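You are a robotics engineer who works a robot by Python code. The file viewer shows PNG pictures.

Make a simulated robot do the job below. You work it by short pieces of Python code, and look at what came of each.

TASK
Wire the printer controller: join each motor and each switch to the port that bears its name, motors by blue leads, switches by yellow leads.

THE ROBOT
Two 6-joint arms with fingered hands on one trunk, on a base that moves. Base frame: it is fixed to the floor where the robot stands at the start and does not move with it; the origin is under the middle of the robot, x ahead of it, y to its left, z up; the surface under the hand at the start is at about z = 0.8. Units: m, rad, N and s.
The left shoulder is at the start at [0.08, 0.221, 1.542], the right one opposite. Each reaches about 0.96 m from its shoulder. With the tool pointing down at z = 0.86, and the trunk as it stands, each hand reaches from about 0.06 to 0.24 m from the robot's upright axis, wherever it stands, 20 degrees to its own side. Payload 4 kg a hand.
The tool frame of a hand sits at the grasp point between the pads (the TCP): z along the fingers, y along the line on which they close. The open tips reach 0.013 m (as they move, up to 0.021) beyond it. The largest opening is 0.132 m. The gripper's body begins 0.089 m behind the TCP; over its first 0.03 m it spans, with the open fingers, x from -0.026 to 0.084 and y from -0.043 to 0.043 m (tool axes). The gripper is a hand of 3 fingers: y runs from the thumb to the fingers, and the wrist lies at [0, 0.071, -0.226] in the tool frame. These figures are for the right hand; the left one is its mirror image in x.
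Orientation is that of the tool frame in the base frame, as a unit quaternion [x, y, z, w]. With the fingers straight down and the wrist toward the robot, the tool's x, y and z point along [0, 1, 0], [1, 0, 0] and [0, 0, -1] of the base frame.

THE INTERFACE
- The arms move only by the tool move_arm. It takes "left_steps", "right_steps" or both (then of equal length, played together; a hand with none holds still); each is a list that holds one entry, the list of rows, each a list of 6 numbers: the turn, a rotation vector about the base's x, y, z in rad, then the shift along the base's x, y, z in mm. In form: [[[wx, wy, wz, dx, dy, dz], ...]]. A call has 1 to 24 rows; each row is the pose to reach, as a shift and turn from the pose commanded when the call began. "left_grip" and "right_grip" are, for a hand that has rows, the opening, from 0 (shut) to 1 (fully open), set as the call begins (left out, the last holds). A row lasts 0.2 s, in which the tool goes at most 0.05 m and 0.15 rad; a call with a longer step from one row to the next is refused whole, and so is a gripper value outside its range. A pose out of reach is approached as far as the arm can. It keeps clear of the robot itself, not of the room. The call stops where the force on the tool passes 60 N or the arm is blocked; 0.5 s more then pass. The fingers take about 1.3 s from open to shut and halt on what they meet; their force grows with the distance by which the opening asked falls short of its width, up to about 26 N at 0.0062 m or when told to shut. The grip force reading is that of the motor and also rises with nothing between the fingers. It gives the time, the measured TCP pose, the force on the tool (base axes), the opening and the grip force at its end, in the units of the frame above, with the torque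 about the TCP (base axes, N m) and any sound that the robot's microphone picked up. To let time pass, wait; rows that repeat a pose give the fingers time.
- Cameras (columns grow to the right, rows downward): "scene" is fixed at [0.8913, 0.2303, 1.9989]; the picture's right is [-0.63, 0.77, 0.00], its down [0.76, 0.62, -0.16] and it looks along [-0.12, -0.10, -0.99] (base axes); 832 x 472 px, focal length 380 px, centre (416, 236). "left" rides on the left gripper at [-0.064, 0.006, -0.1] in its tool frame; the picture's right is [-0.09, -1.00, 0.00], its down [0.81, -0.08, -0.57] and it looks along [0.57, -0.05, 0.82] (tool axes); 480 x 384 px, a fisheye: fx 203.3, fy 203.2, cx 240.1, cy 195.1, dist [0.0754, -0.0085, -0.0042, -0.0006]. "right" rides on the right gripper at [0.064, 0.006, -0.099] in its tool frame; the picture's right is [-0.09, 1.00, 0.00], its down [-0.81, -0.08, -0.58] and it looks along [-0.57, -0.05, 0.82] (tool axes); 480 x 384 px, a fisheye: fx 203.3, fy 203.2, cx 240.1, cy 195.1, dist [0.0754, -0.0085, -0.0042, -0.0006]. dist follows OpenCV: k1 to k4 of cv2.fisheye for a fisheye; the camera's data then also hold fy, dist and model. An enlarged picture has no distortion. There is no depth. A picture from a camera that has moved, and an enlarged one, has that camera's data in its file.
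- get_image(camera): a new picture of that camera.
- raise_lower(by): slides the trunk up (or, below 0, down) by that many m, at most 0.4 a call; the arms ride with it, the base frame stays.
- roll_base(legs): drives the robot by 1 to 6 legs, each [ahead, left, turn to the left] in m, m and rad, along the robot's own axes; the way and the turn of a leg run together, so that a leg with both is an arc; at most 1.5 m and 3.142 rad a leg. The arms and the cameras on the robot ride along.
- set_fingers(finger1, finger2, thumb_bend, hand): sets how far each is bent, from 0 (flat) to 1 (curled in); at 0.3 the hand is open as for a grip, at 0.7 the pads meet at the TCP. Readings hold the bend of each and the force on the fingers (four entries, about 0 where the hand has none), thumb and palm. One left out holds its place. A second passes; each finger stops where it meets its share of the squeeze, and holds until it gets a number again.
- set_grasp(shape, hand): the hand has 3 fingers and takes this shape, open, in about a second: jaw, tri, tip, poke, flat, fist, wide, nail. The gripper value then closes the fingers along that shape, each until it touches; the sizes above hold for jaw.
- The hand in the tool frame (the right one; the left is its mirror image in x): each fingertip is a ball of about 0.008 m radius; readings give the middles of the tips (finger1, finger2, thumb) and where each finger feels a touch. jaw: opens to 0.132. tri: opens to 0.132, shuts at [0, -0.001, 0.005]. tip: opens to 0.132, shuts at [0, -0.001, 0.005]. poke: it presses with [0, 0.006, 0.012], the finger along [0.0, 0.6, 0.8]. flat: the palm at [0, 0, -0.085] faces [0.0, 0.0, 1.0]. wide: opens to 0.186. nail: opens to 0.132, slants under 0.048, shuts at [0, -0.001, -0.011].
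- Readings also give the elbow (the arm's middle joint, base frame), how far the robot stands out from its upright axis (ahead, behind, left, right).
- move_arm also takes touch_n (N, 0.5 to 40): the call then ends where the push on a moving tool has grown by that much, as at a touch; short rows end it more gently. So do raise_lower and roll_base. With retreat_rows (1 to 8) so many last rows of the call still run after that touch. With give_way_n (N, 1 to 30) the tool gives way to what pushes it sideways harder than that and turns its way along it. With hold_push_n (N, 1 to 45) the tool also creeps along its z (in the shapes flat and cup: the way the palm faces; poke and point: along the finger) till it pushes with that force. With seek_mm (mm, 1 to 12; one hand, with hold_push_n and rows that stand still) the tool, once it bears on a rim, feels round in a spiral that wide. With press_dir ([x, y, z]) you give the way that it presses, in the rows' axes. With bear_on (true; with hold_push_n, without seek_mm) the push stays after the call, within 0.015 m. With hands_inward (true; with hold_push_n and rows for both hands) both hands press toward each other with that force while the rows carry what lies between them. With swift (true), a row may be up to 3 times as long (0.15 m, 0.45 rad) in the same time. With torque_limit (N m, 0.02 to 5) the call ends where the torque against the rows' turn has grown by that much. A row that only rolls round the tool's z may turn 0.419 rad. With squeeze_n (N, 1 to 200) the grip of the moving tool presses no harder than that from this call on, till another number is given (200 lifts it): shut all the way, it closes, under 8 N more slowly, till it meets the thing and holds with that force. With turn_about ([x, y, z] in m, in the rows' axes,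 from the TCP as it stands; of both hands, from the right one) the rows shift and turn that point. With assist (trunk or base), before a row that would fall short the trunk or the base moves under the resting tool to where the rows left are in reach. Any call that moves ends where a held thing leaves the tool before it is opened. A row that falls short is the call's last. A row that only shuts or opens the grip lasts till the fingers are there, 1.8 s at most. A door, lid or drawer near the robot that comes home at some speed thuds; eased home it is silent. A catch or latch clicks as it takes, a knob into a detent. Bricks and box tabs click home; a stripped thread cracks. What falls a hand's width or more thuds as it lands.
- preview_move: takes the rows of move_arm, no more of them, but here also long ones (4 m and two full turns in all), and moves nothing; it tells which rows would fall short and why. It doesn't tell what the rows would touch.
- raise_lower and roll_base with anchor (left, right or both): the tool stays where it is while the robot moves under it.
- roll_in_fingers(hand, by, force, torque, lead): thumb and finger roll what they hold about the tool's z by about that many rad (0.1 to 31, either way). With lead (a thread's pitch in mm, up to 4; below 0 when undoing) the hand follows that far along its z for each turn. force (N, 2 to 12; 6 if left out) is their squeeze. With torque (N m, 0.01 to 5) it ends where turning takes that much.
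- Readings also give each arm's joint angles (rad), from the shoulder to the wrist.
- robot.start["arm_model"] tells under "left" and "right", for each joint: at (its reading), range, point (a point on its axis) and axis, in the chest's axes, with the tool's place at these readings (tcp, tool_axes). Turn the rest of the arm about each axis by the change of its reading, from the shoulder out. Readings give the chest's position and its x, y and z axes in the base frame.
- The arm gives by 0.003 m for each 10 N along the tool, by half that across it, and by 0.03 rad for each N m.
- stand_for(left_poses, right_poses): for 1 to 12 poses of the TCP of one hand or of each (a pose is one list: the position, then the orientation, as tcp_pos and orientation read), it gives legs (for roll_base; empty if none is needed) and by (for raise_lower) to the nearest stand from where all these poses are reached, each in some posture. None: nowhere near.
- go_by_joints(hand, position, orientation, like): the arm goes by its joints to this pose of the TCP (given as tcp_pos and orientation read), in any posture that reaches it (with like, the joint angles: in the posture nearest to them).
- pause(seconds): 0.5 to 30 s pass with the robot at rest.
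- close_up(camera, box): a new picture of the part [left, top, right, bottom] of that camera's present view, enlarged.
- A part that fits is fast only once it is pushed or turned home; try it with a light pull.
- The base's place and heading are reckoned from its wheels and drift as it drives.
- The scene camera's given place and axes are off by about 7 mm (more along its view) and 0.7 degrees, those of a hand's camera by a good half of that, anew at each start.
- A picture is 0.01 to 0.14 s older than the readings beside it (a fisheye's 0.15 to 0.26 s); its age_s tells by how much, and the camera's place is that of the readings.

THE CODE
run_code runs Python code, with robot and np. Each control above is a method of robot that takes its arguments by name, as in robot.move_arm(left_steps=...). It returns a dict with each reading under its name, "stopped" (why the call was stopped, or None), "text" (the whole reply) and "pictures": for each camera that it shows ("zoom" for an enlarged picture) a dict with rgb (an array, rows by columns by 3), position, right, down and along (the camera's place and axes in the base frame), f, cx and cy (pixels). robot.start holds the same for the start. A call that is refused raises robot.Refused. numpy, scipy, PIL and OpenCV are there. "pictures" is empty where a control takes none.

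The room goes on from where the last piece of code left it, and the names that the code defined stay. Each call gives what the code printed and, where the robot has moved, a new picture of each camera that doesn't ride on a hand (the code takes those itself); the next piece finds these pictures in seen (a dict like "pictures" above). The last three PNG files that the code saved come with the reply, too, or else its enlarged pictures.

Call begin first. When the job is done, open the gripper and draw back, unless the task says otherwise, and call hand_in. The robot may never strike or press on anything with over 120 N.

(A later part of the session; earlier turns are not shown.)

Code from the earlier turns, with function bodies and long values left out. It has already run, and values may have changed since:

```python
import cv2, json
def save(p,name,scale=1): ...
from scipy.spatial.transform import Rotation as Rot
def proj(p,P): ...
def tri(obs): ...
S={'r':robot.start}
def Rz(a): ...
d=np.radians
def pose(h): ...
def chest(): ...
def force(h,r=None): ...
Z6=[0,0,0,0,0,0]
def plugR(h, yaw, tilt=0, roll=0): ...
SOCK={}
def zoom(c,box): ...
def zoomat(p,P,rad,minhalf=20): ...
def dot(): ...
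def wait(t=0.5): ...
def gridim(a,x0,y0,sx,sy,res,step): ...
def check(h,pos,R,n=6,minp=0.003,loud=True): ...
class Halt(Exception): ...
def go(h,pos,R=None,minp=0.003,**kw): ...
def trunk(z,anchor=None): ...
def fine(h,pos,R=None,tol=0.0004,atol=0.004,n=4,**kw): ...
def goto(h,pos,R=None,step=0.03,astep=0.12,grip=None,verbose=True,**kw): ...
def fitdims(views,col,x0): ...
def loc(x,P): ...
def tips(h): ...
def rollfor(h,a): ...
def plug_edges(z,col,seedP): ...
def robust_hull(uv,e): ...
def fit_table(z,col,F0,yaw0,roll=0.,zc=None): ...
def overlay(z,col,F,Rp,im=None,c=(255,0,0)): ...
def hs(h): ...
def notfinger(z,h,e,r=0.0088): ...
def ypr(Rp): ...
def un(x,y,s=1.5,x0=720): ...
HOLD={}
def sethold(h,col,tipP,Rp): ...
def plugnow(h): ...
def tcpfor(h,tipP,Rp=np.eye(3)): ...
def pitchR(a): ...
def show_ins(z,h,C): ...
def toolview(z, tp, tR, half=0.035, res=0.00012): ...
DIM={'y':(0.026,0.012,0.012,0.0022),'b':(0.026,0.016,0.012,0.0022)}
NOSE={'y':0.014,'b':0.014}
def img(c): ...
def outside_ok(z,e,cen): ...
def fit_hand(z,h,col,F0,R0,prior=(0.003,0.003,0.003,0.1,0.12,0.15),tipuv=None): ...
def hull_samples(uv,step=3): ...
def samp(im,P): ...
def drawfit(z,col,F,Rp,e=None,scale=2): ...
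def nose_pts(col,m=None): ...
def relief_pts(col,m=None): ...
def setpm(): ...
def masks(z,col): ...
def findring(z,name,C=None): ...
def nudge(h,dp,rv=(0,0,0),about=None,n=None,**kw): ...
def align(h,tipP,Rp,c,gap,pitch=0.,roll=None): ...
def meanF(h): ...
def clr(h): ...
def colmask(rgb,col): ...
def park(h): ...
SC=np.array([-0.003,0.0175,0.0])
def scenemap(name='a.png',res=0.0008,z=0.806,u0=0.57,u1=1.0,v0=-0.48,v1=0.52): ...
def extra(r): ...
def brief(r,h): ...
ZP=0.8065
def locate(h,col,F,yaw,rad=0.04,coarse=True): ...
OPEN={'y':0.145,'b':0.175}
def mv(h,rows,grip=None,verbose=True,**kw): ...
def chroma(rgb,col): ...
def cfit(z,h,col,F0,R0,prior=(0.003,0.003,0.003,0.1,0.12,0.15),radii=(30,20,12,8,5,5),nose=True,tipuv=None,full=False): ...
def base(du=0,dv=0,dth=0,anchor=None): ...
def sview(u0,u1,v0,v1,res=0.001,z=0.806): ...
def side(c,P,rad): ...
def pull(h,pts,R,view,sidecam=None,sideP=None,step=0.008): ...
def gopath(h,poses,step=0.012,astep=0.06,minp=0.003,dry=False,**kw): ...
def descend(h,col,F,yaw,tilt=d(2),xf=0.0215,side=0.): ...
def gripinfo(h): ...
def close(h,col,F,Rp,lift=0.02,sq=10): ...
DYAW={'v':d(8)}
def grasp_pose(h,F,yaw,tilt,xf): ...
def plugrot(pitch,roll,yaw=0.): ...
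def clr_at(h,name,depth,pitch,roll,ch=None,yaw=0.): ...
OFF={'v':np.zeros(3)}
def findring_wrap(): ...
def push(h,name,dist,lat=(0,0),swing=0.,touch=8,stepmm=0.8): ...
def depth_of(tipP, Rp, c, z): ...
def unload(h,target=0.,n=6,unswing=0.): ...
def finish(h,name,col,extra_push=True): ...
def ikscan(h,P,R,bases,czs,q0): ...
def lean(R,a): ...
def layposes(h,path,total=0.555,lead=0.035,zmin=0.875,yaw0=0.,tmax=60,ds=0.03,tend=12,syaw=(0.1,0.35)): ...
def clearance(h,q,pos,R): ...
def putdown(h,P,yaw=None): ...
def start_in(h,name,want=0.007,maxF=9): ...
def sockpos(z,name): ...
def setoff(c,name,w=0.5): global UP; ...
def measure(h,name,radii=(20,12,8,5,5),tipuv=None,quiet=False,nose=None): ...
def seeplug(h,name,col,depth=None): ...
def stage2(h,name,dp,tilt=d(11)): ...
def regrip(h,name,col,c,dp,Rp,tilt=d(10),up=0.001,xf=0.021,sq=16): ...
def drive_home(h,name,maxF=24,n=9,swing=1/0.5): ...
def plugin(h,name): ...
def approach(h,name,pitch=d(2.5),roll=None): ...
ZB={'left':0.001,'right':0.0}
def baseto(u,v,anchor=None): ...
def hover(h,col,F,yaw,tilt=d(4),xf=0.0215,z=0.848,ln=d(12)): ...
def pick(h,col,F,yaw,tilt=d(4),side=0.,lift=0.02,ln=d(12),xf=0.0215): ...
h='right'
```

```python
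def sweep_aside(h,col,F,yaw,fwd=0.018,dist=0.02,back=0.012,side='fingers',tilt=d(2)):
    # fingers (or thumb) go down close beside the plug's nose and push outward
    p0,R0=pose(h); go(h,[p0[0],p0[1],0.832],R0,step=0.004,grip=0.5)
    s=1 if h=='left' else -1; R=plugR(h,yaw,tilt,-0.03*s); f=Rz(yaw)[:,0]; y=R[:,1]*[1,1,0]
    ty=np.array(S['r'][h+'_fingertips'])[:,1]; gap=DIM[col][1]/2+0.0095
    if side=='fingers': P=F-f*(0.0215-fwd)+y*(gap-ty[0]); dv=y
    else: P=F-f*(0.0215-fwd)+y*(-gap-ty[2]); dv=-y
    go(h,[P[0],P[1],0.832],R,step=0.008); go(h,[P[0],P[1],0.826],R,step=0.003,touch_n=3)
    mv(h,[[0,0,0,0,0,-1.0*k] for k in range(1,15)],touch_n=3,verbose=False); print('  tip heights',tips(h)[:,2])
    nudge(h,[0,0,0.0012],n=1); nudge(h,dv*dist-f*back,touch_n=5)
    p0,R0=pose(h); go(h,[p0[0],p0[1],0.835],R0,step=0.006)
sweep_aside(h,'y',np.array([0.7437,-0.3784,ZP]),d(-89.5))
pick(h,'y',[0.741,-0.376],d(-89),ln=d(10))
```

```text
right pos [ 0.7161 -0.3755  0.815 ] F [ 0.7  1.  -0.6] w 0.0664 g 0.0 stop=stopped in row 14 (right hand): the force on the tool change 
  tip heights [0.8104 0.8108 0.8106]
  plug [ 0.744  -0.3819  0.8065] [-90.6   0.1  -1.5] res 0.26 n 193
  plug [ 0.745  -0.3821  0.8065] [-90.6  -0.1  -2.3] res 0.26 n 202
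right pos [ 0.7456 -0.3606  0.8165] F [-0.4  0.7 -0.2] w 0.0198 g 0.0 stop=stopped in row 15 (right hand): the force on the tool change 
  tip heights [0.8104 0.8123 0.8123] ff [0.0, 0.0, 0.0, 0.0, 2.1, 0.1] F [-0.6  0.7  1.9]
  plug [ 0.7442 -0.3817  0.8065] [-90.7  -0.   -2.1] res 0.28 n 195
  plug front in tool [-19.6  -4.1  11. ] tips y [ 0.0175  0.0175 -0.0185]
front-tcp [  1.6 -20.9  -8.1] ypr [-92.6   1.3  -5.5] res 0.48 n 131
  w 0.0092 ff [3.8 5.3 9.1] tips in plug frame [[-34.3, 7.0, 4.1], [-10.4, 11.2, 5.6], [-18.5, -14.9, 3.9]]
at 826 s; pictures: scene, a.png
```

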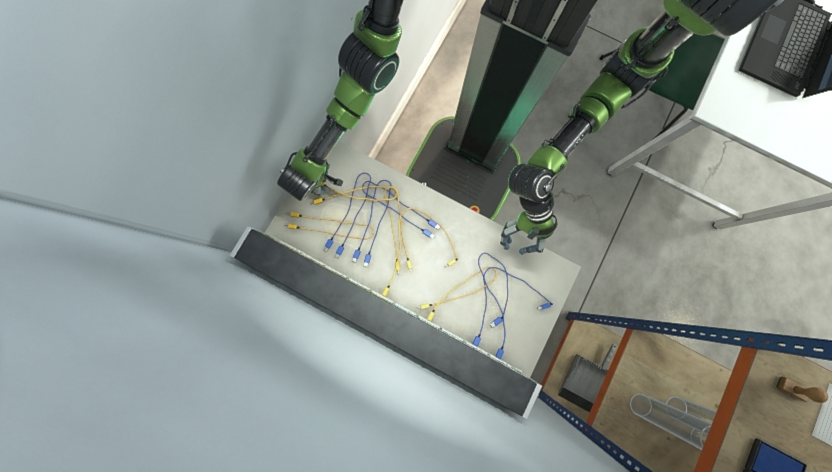

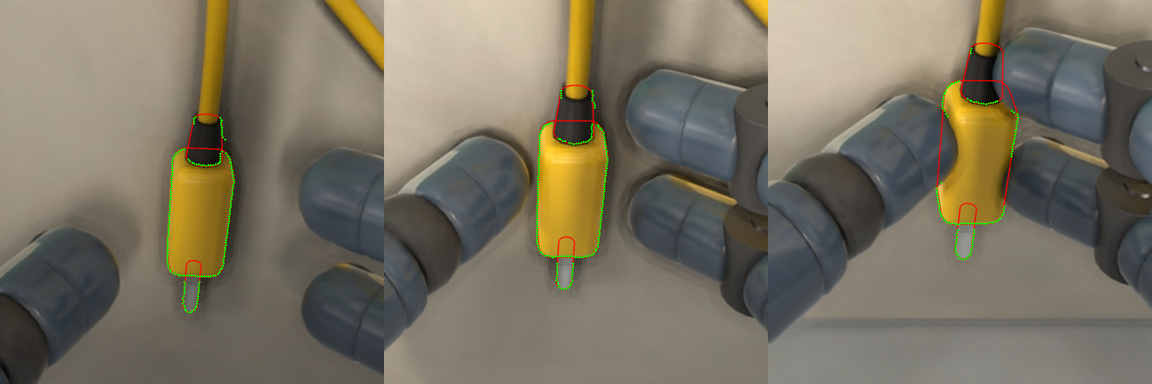

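```python
SIDE={'left':0.,'right':-0.0018}
def grasp_pose(h,F,yaw,tilt,xf):
    s=1 if h=='left' else -1
    R=plugR(h,yaw-s*DYAW['v'],tilt,-0.03*s)
    return F-Rz(yaw)[:,0]*xf+R[:,1]*(0.0005+SIDE[h]),R
gopath(h,[([0.74,-0.33,0.88],lean(plugR(h,d(-60),d(8)),d(20))),([0.73,-0.27,0.95],lean(plugR(h,d(-30),d(15)),d(22))),([0.72,-0.22,1.0],plugR(h,0,d(42)))],step=0.012,astep=0.1,touch_n=3)
go('left',[0.76,0.22,0.97],plugR('left',d(-20),d(30)),step=0.04)
baseto(0.02,0.0,anchor='right')
go('left',[0.60,0.16,0.95],plugR('left',d(-62),d(38)),step=0.04)
pull(h,[[0.67,-0.15,1.07],[0.65,-0.13,1.14],[0.64,-0.12,1.20]],plugR(h,0,d(60)),(0.58,0.98,-0.42,-0.02),'left',[0.70,-0.19,0.9])
print(S['r'][h+'_width'],S['r'][h+'_finger forces'])
```

```text
base [ 0.0191 -0.0015  1.5852]  
0.0092 [3.3, 5.4, 0.1, 0.0, 8.9, 0.0]
at 858 s; pictures: scene, a.png
```

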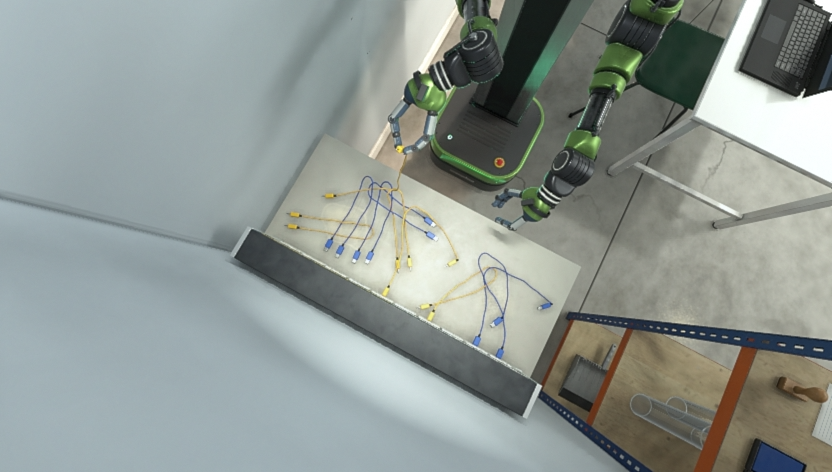

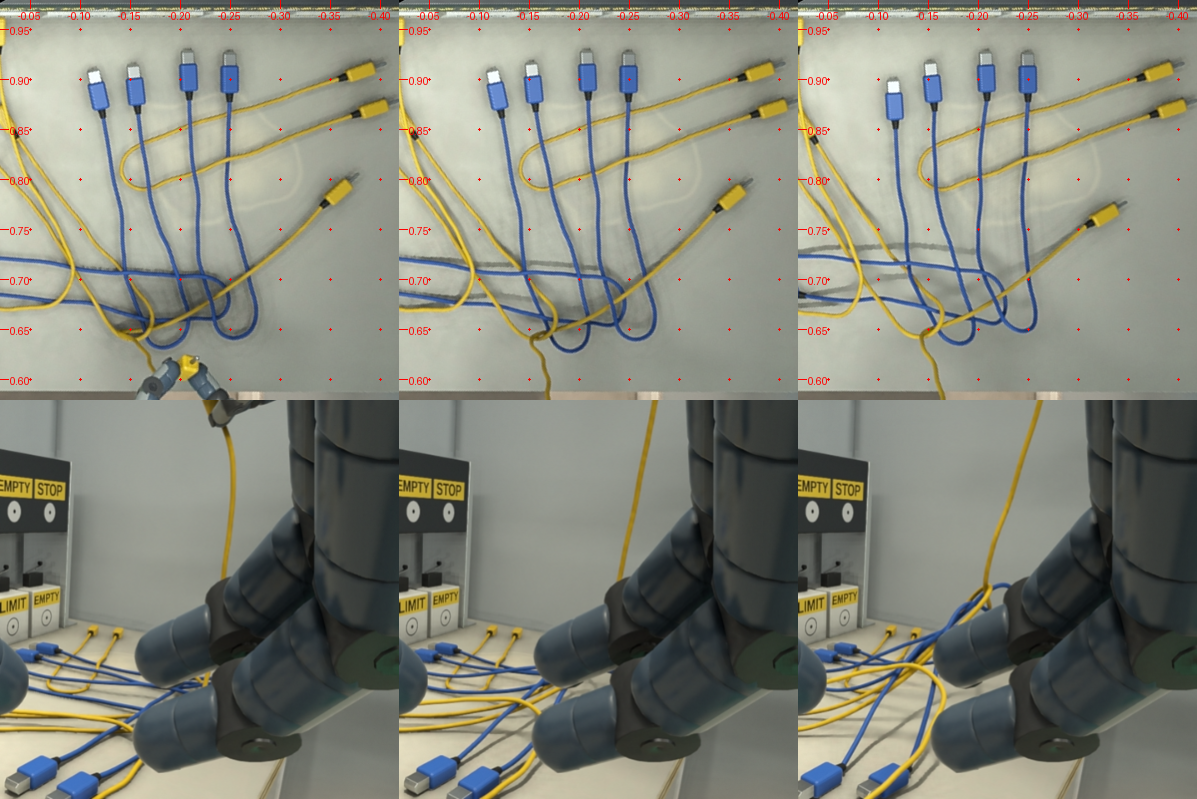

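```python
go('left',[0.62,0.06,0.92],plugR('left',d(-70),d(40)),step=0.04,grip=1); wait(0.6)
p=img('left'); z=zoomat(p,[0.69,-0.16,0.86],0.08); a=np.rot90(z['rgb'],2)
b=sview(0.60,0.76,-0.27,-0.11,0.16/480)
save(np.hstack([a,cv2.resize(b,(480,480))]),'a.png',1.4)
```

```text
at 860 s; pictures: scene, a.png
```

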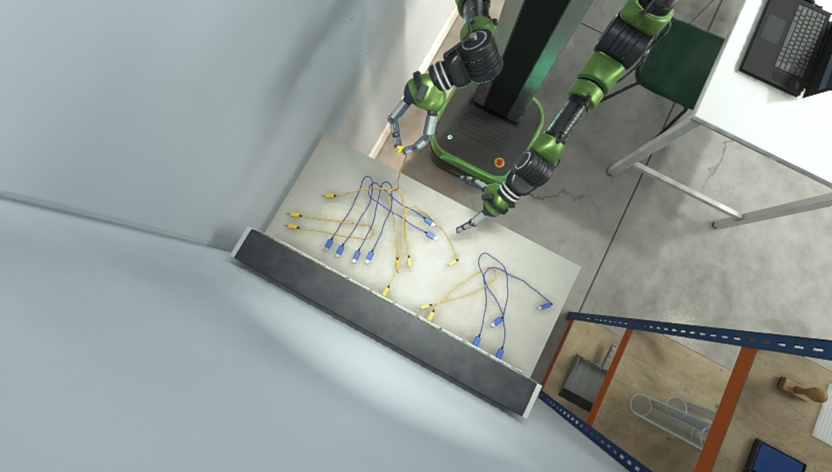

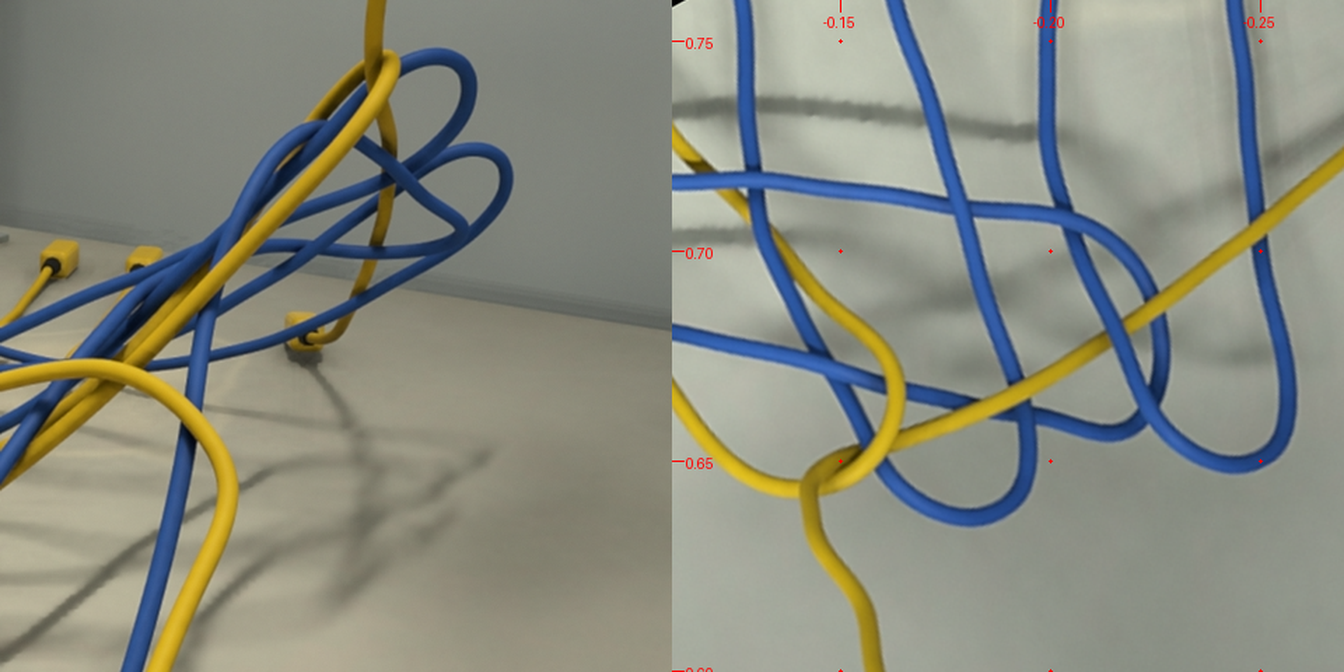

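```python
pull(h,[[0.68,-0.20,1.21],[0.69,-0.21,1.25],[0.69,-0.20,1.29]],plugR(h,0,d(60)),(0.58,0.98,-0.42,-0.02),'left',[0.70,-0.19,0.9])
print(S['r'][h+'_width'],S['r'][h+'_finger forces'])
```

```text
0.0092 [3.4, 5.5, 0.1, 0.1, 8.8, 0.1]
at 870 s; pictures: scene, a.png
```

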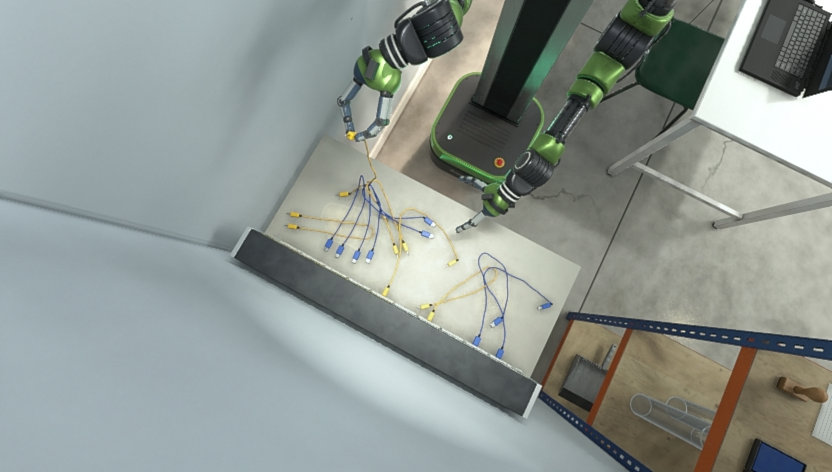

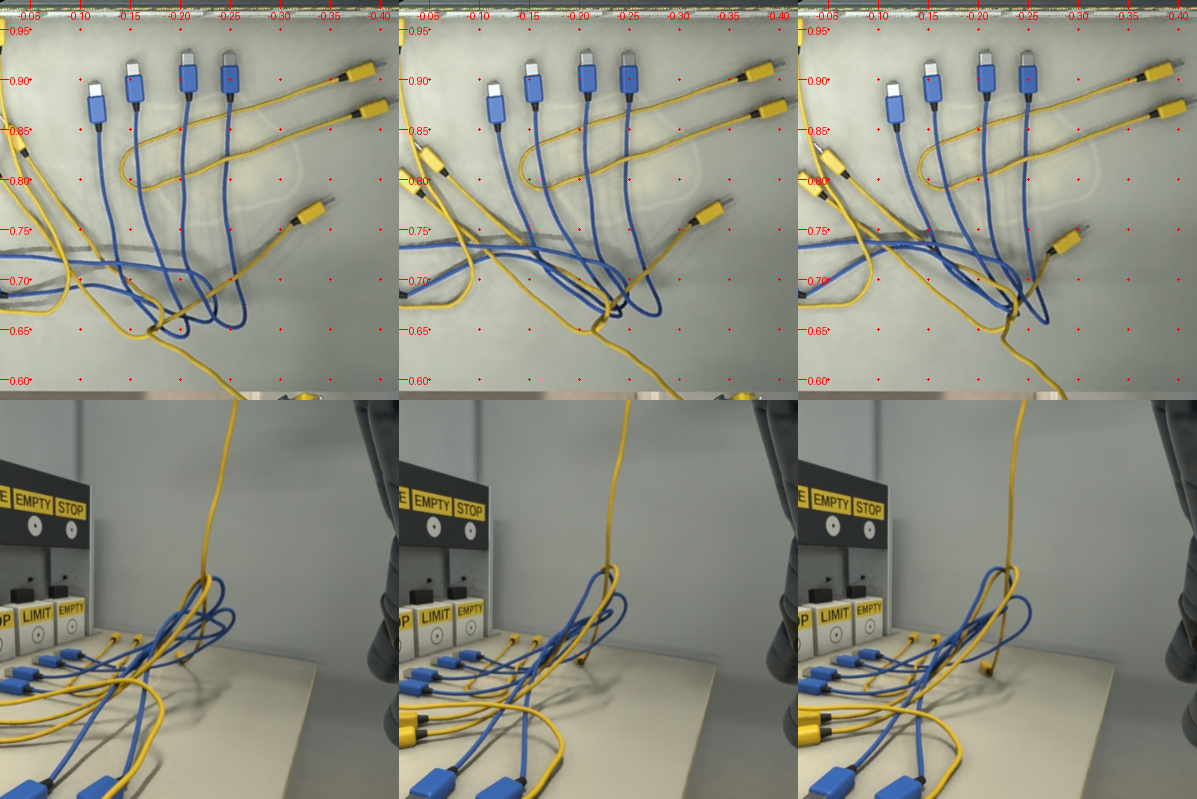

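```python
pull(h,[[0.70,-0.19,1.34],[0.71,-0.18,1.39],[0.72,-0.17,1.43]],plugR(h,0,d(65)),(0.58,0.98,-0.42,-0.02),'left',[0.70,-0.19,0.9])
print(S['r'][h+'_width'],S['r'][h+'_finger forces'])
```

```text
0.0092 [3.3, 5.4, 0.1, 0.0, 8.6, 0.0]
at 879 s; pictures: scene, a.png
```

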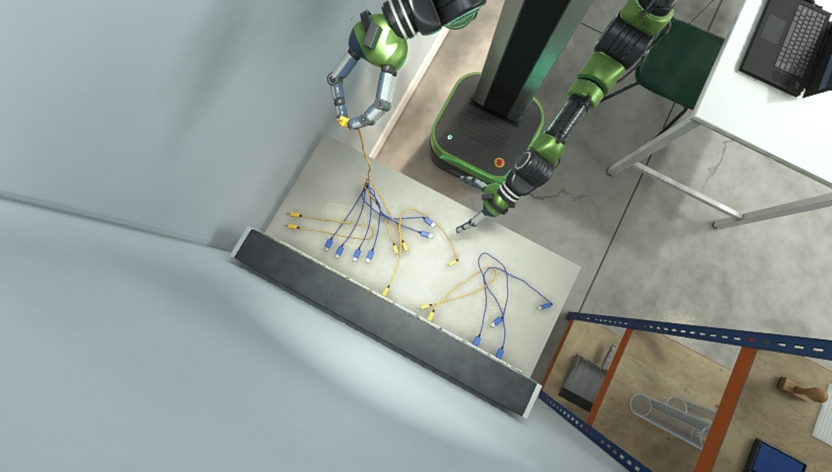

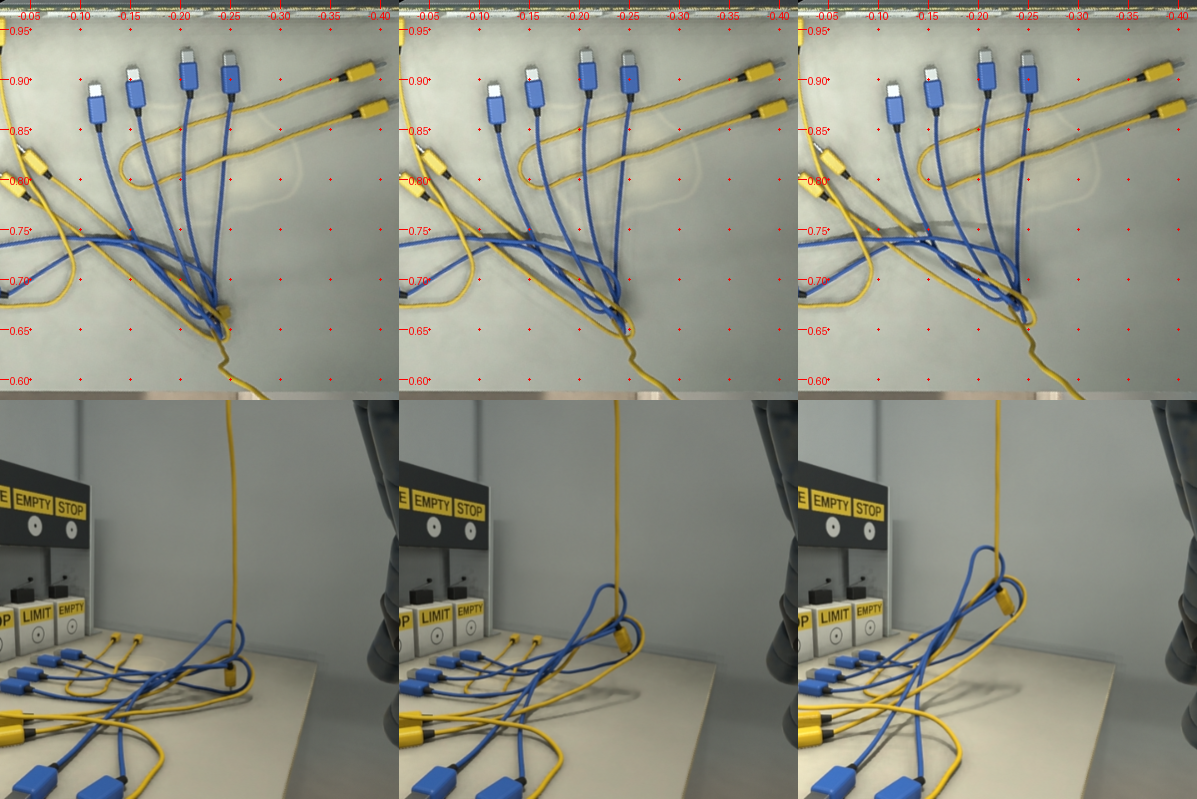

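```python
p=img('left'); z=zoomat(p,[0.695,-0.20,0.895],0.05); a=np.rot90(z['rgb'],2)
b=sview(0.63,0.73,-0.28,-0.18,0.10/480)
save(np.hstack([a,cv2.resize(b,(480,480))]),'a.png',1.3)
```

```text
at 879 s; pictures: a.png
```

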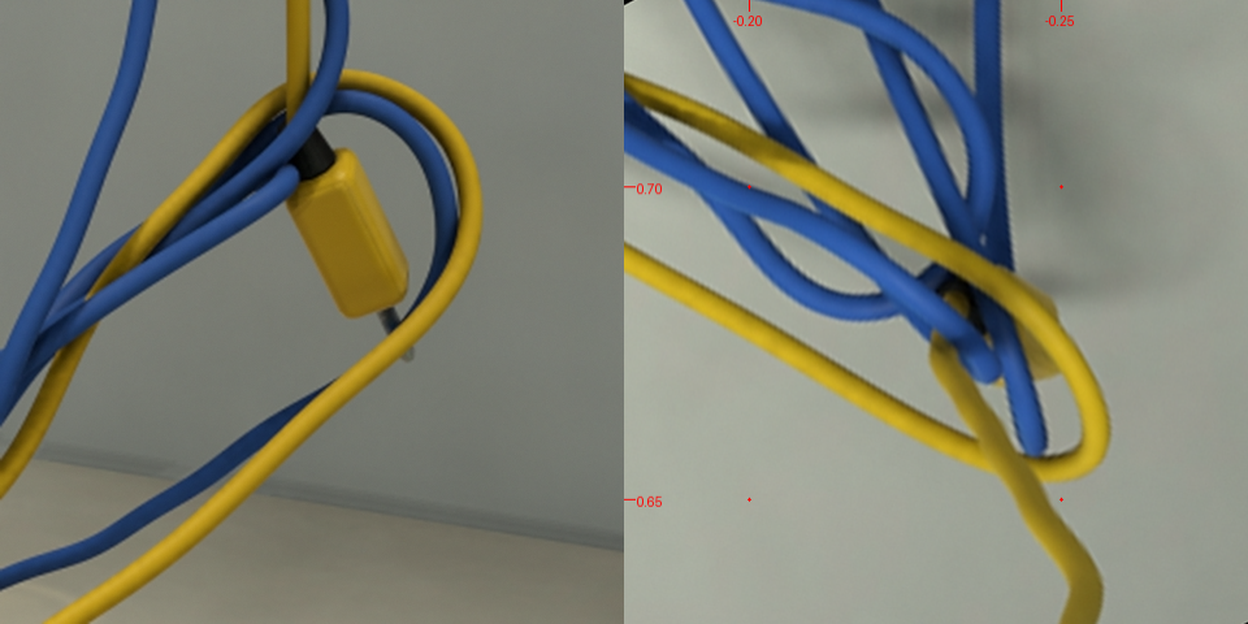

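```python
pull(h,[[0.80,-0.13,1.425],[0.76,-0.05,1.42],[0.64,-0.12,1.42],[0.66,-0.27,1.425]],plugR(h,0,d(65)),(0.58,0.88,-0.35,-0.05),'left',[0.70,-0.19,0.88],step=0.02)
```

```text
at 903 s; pictures: scene, a.png
```

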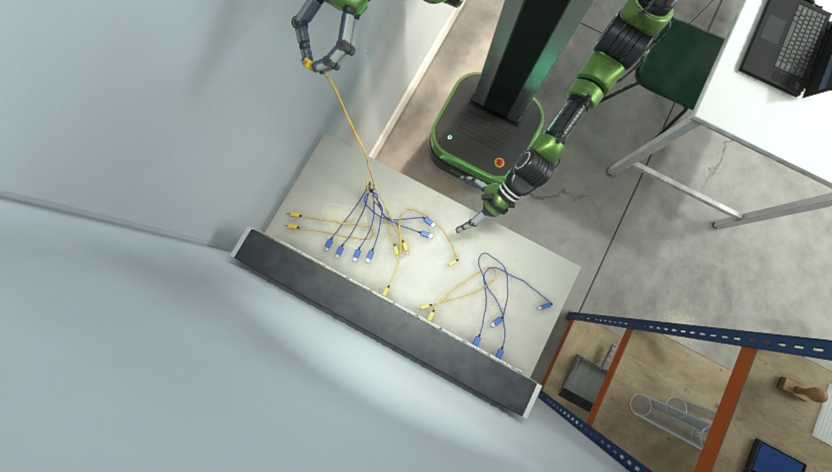

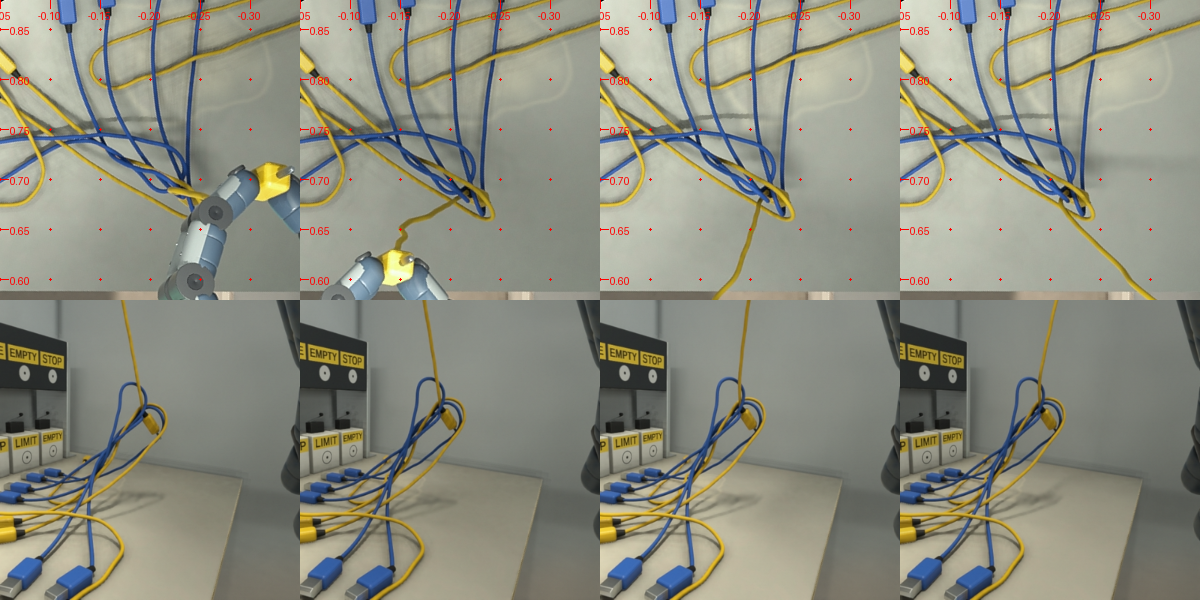

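```python
go(h,[0.74,-0.23,1.42],plugR(h,0,d(68)),step=0.02)
baseto(0.12,-0.08,anchor='both'); trunk(1.55,anchor='both')
go('left',[0.66,-0.09,0.95],plugR('left',d(-55),d(58)),step=0.03,grip=0.6); wait(0.8)
p=img('left'); zk=zoomat(p,[0.70,-0.20,0.90],0.07)
ps=img('scene'); uv=proj(ps,np.array([0.70,-0.20,0.90])-SC); zs=zoom('scene',[uv[0]-35,uv[1]-20,uv[0]+35,uv[1]+20]); zs['position']=zs['position']+SC
save(np.hstack([zk['rgb'][:472],zs['rgb']]),'a.png')
```

```text
base [ 0.104  -0.0701  1.5844]  ['cut short: leg 1']
at 912 s; pictures: scene, a.png
```

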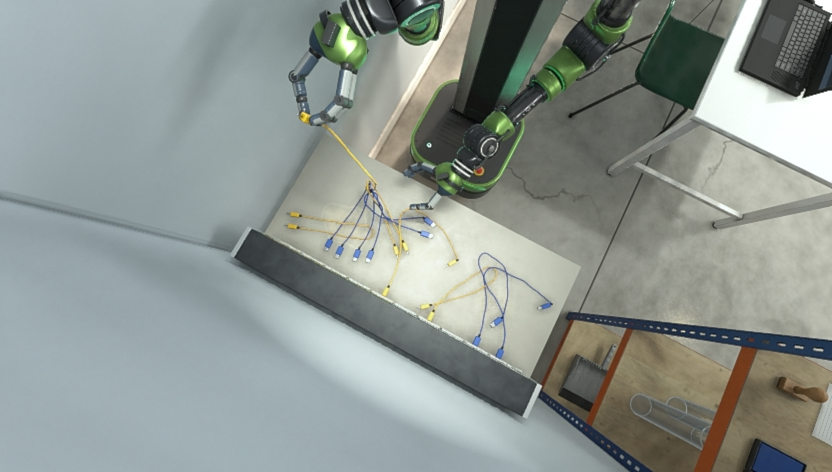

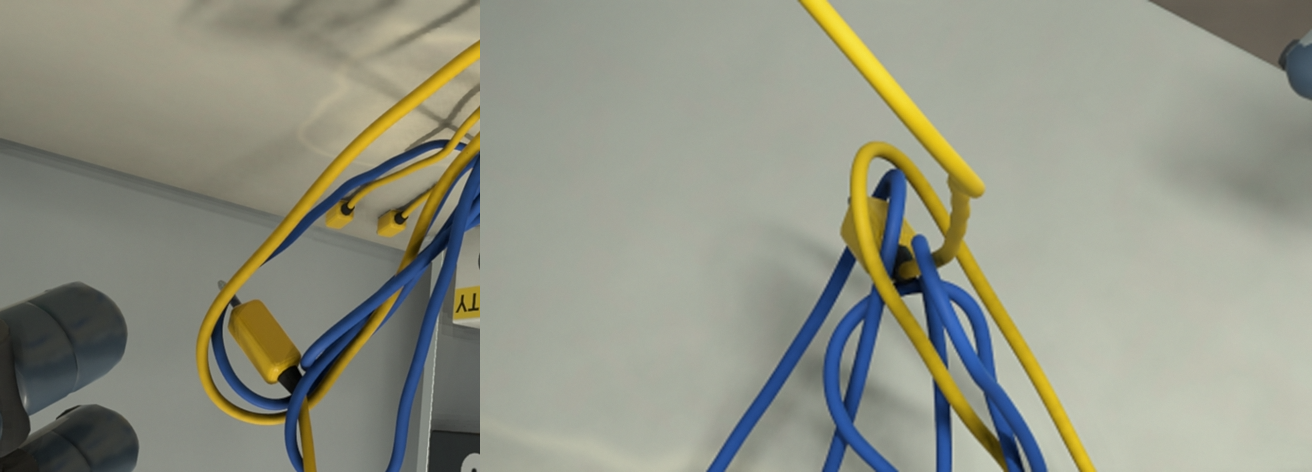

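```python
K,e=tri([(zk,[297,392]),(zs,[425,267])]); print(K,e)
R=plugR('left',d(-50),d(62)); zt=R[:,2]
mv('left',[Z6],grip=0.0,squeeze_n=5,verbose=False)
P=K+np.array([0.022,0.028,0.055])-zt*0.008
go('left',[P[0]-0.02,P[1]+0.03,P[2]+0.01],R,step=0.015); go('left',P,R,step=0.01); wait(0.6)
V=[sview(0.62,0.82,-0.30,-0.10,0.0005)]; W=[side('left',K,0.07)]
for dz in [0.035,0.06]:
    go('left',P-[0,0,dz],R,step=0.005,touch_n=4); wait(0.6); V.append(sview(0.62,0.82,-0.30,-0.10,0.0005)); W.append(side('left',K,0.07))
save(np.vstack([np.hstack([cv2.resize(v,(400,400)) for v in V]),np.hstack(W)]),'a.png')
```

```text
[ 0.7114 -0.1857  0.939 ] [0.0018508796019392443, 0.001850879601939111]
at 924 s; pictures: scene, a.png
```

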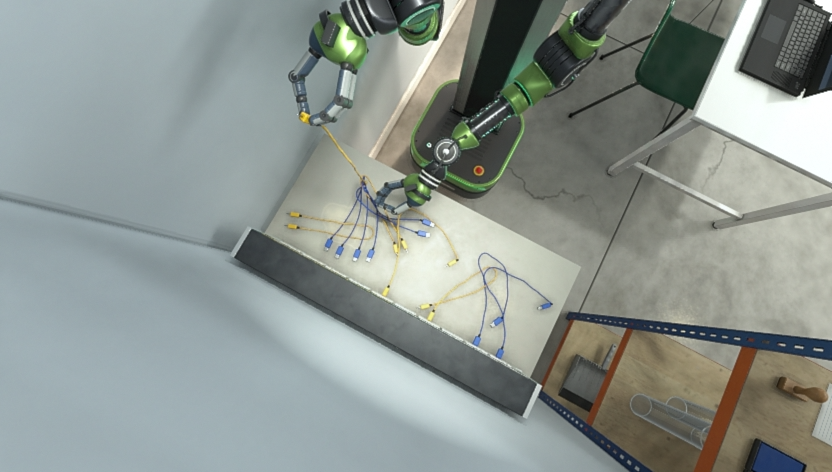

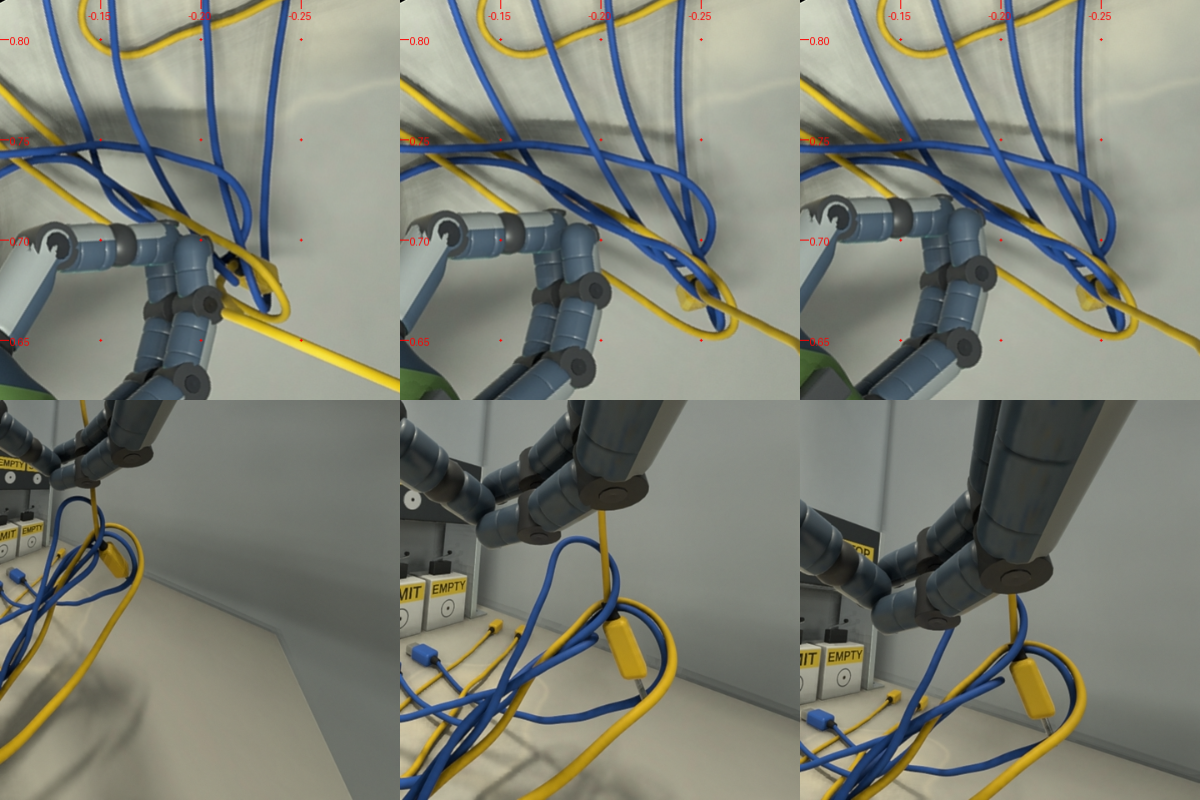

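```python
V=[];W=[]
P0=pose('left')[0]; K2=K+[-0.008,-0.03,0]
for dP in [[0.012,-0.012,-0.015],[0.014,-0.02,-0.035],[0.014,-0.02,-0.055]]:
    go('left',P0+dP,R,step=0.005,touch_n=4); wait(0.6); V.append(sview(0.62,0.82,-0.33,-0.13,0.0005)); W.append(side('left',K2-[0,0,0.03],0.07))
save(np.vstack([np.hstack([cv2.resize(v,(400,400)) for v in V]),np.hstack(W)]),'a.png'); print(pose('left')[0])
```

```text
[ 0.7442 -0.1732  0.8834]
at 931 s; pictures: scene, a.png
```

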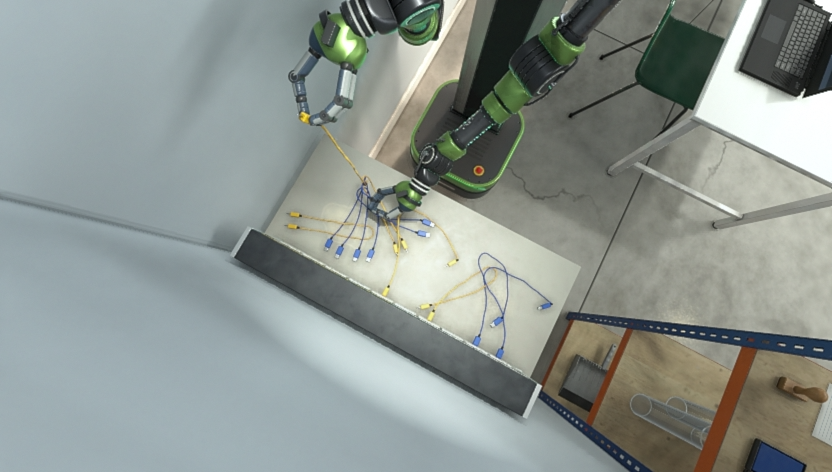

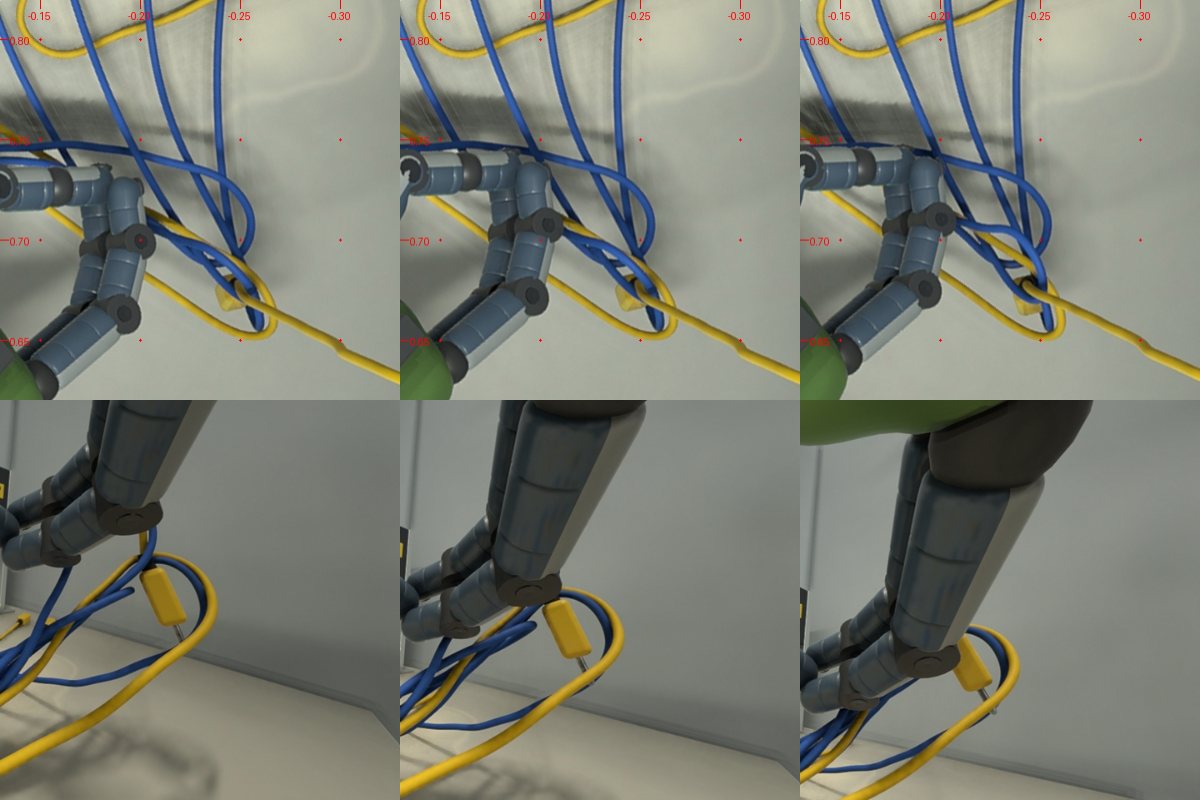

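```python
V=[];W=[]
go('left',pose('left')[0]+[-0.004,-0.008,-0.012],R,step=0.005,touch_n=4)
P0=pose(h)[0]
for dz in [0.025,0.05,0.075]:
    r=go(h,P0+[0,0,dz],step=0.006,touch_n=3); wait(0.6); V.append(sview(0.62,0.82,-0.33,-0.13,0.0005)); W.append(side('left',K2-[0,0,0.03],0.08))
    print(force(h),force('left'))
    if r['stopped']: break
save(np.vstack([np.hstack([cv2.resize(v,(400,400)) for v in V]),np.hstack(W)]),'a.png')
```

```text
[-0.4503 -0.2173 -0.6   ] [ 0.5695 -0.2138  0.2   ]
[-0.3539  0.2734 -0.9   ] [ 0.4118  0.021  -0.5   ]
[ 0.156   0.2751 -0.6   ] [ 0.2348  0.1577 -0.1   ]
at 943 s; pictures: scene, a.png
```

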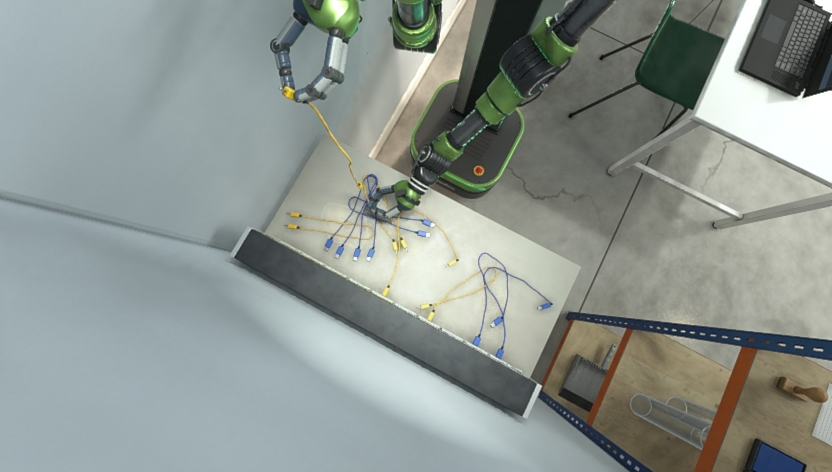

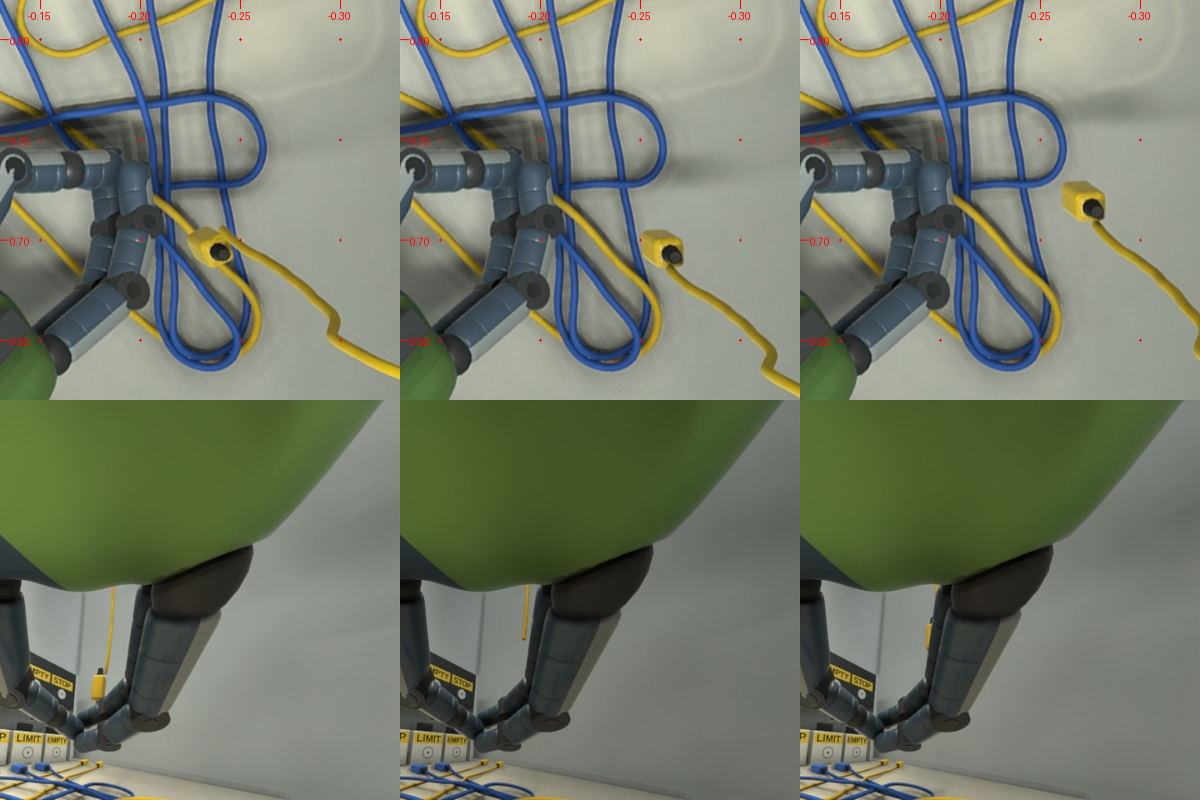

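```python
go('left',pose('left')[0]+[-0.03,0.04,0.06],step=0.015)
go('left',[0.58,0.15,0.97],plugR('left',d(-40),d(40)),step=0.04,grip=0.6)
go(h,[0.76,-0.33,1.42],plugR(h,0,d(65)),step=0.012); wait(1)
save(sview(0.58,0.98,-0.46,0.16,0.0005),'a.png'); print(S['r'][h+'_width'],S['r'][h+'_finger forces'])
```

```text
0.0094 [2.3, 4.3, 0.1, 0.0, 6.3, 0.0]
at 956 s; pictures: scene, a.png
```

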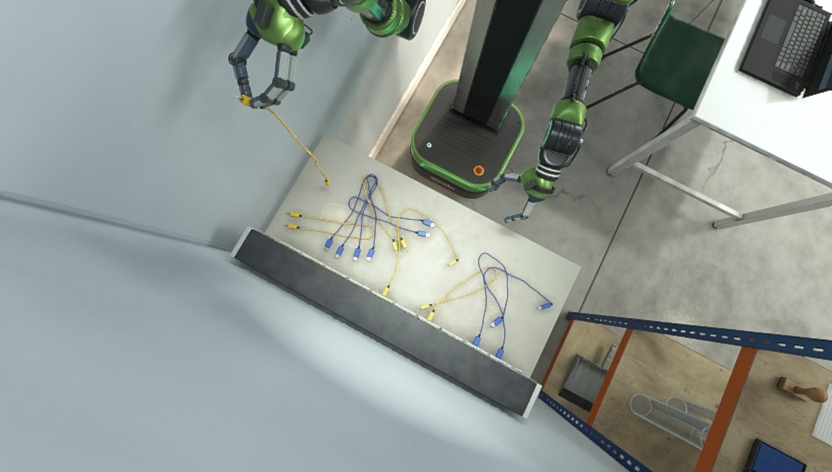

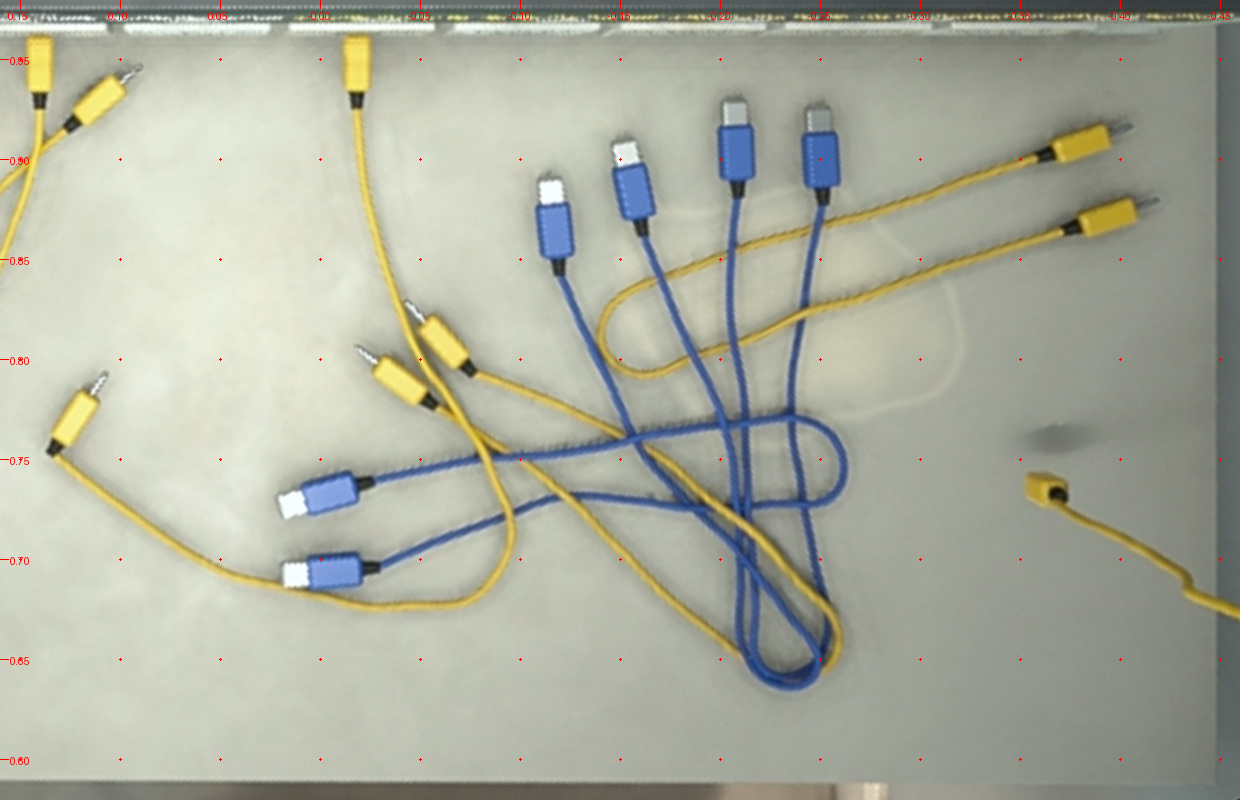

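```python
baseto(0.04,0.0,anchor='right'); trunk(1.58,anchor='right')
Rl=plugR(h,d(-40),d(58))
gopath(h,[([0.665,-0.305,1.385],Rl)],step=0.008,astep=0.04); wait(6)
gopath(h,[([0.665,-0.305,1.352],Rl),([0.662,-0.35,1.345],Rl),([0.658,-0.40,1.32],Rl),([0.655,-0.435,1.28],Rl),([0.66,-0.44,1.24],Rl)],step=0.008); wait(0.5)
V=[sview(0.58,0.98,-0.5,-0.1)]
gopath(h,[([0.70,-0.44,1.19],plugR(h,d(-30),d(56))),([0.75,-0.42,1.13],plugR(h,d(-15),d(54)))],step=0.008); wait(0.5); V.append(sview(0.58,0.98,-0.5,-0.1))
save(np.hstack(V),'a.png')
```

```text
base [0.0411 0.0007 1.5501]  
PATH FAIL [ 0.6808 -0.309   1.3906] 0.0 0.15 [0.364 0.39  0.163] [-0.18  0.48  0.    1.98 -1.27 -1.85 -1.22]
Traceback (most recent call last):
  File "code104", line 3, in <module>
    gopath(h,[([0.665,-0.305,1.385],Rl)],step=0.008,astep=0.04); wait(6)
    ~~~~~~^^^^^^^^^^^^^^^^^^^^^^^^^^^^^^^^^^^^^^^^^^^^^^^^^^^^^
  File "code59", line 12, in gopath
    if bad: raise Halt('path')
            ^^^^^^^^^^^^^^^^^^
Halt: path
at 964 s; pictures: scene
```

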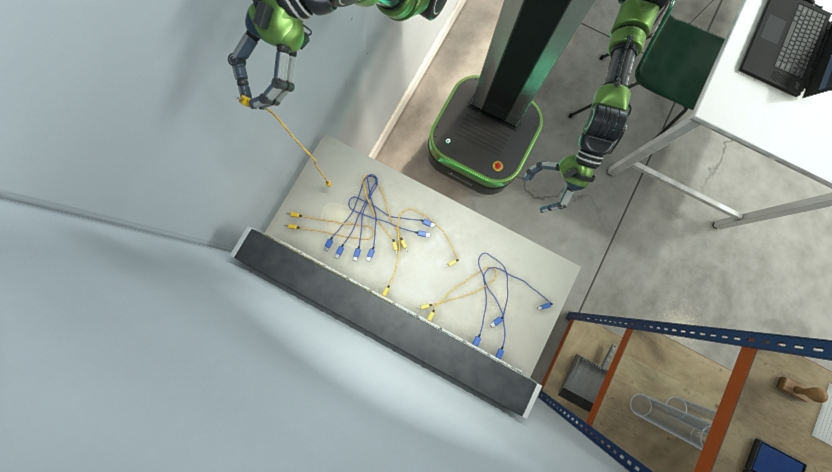

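```python
Rl=plugR(h,d(-22),d(66))
gopath(h,[([0.67,-0.30,1.385],Rl)],step=0.008,astep=0.04); wait(6)
gopath(h,[([0.67,-0.30,1.352],Rl),([0.665,-0.345,1.345],Rl),([0.66,-0.395,1.32],Rl),([0.655,-0.425,1.28],Rl),([0.66,-0.428,1.24],Rl)],step=0.008); wait(0.5)
V=[sview(0.58,0.98,-0.5,-0.1)]
gopath(h,[([0.70,-0.428,1.19],plugR(h,d(-20),d(60))),([0.75,-0.42,1.13],plugR(h,d(-15),d(54)))],step=0.008); wait(0.5); V.append(sview(0.58,0.98,-0.5,-0.1))
save(np.hstack(V),'a.png')
```

```text
at 990 s; pictures: scene, a.png
```

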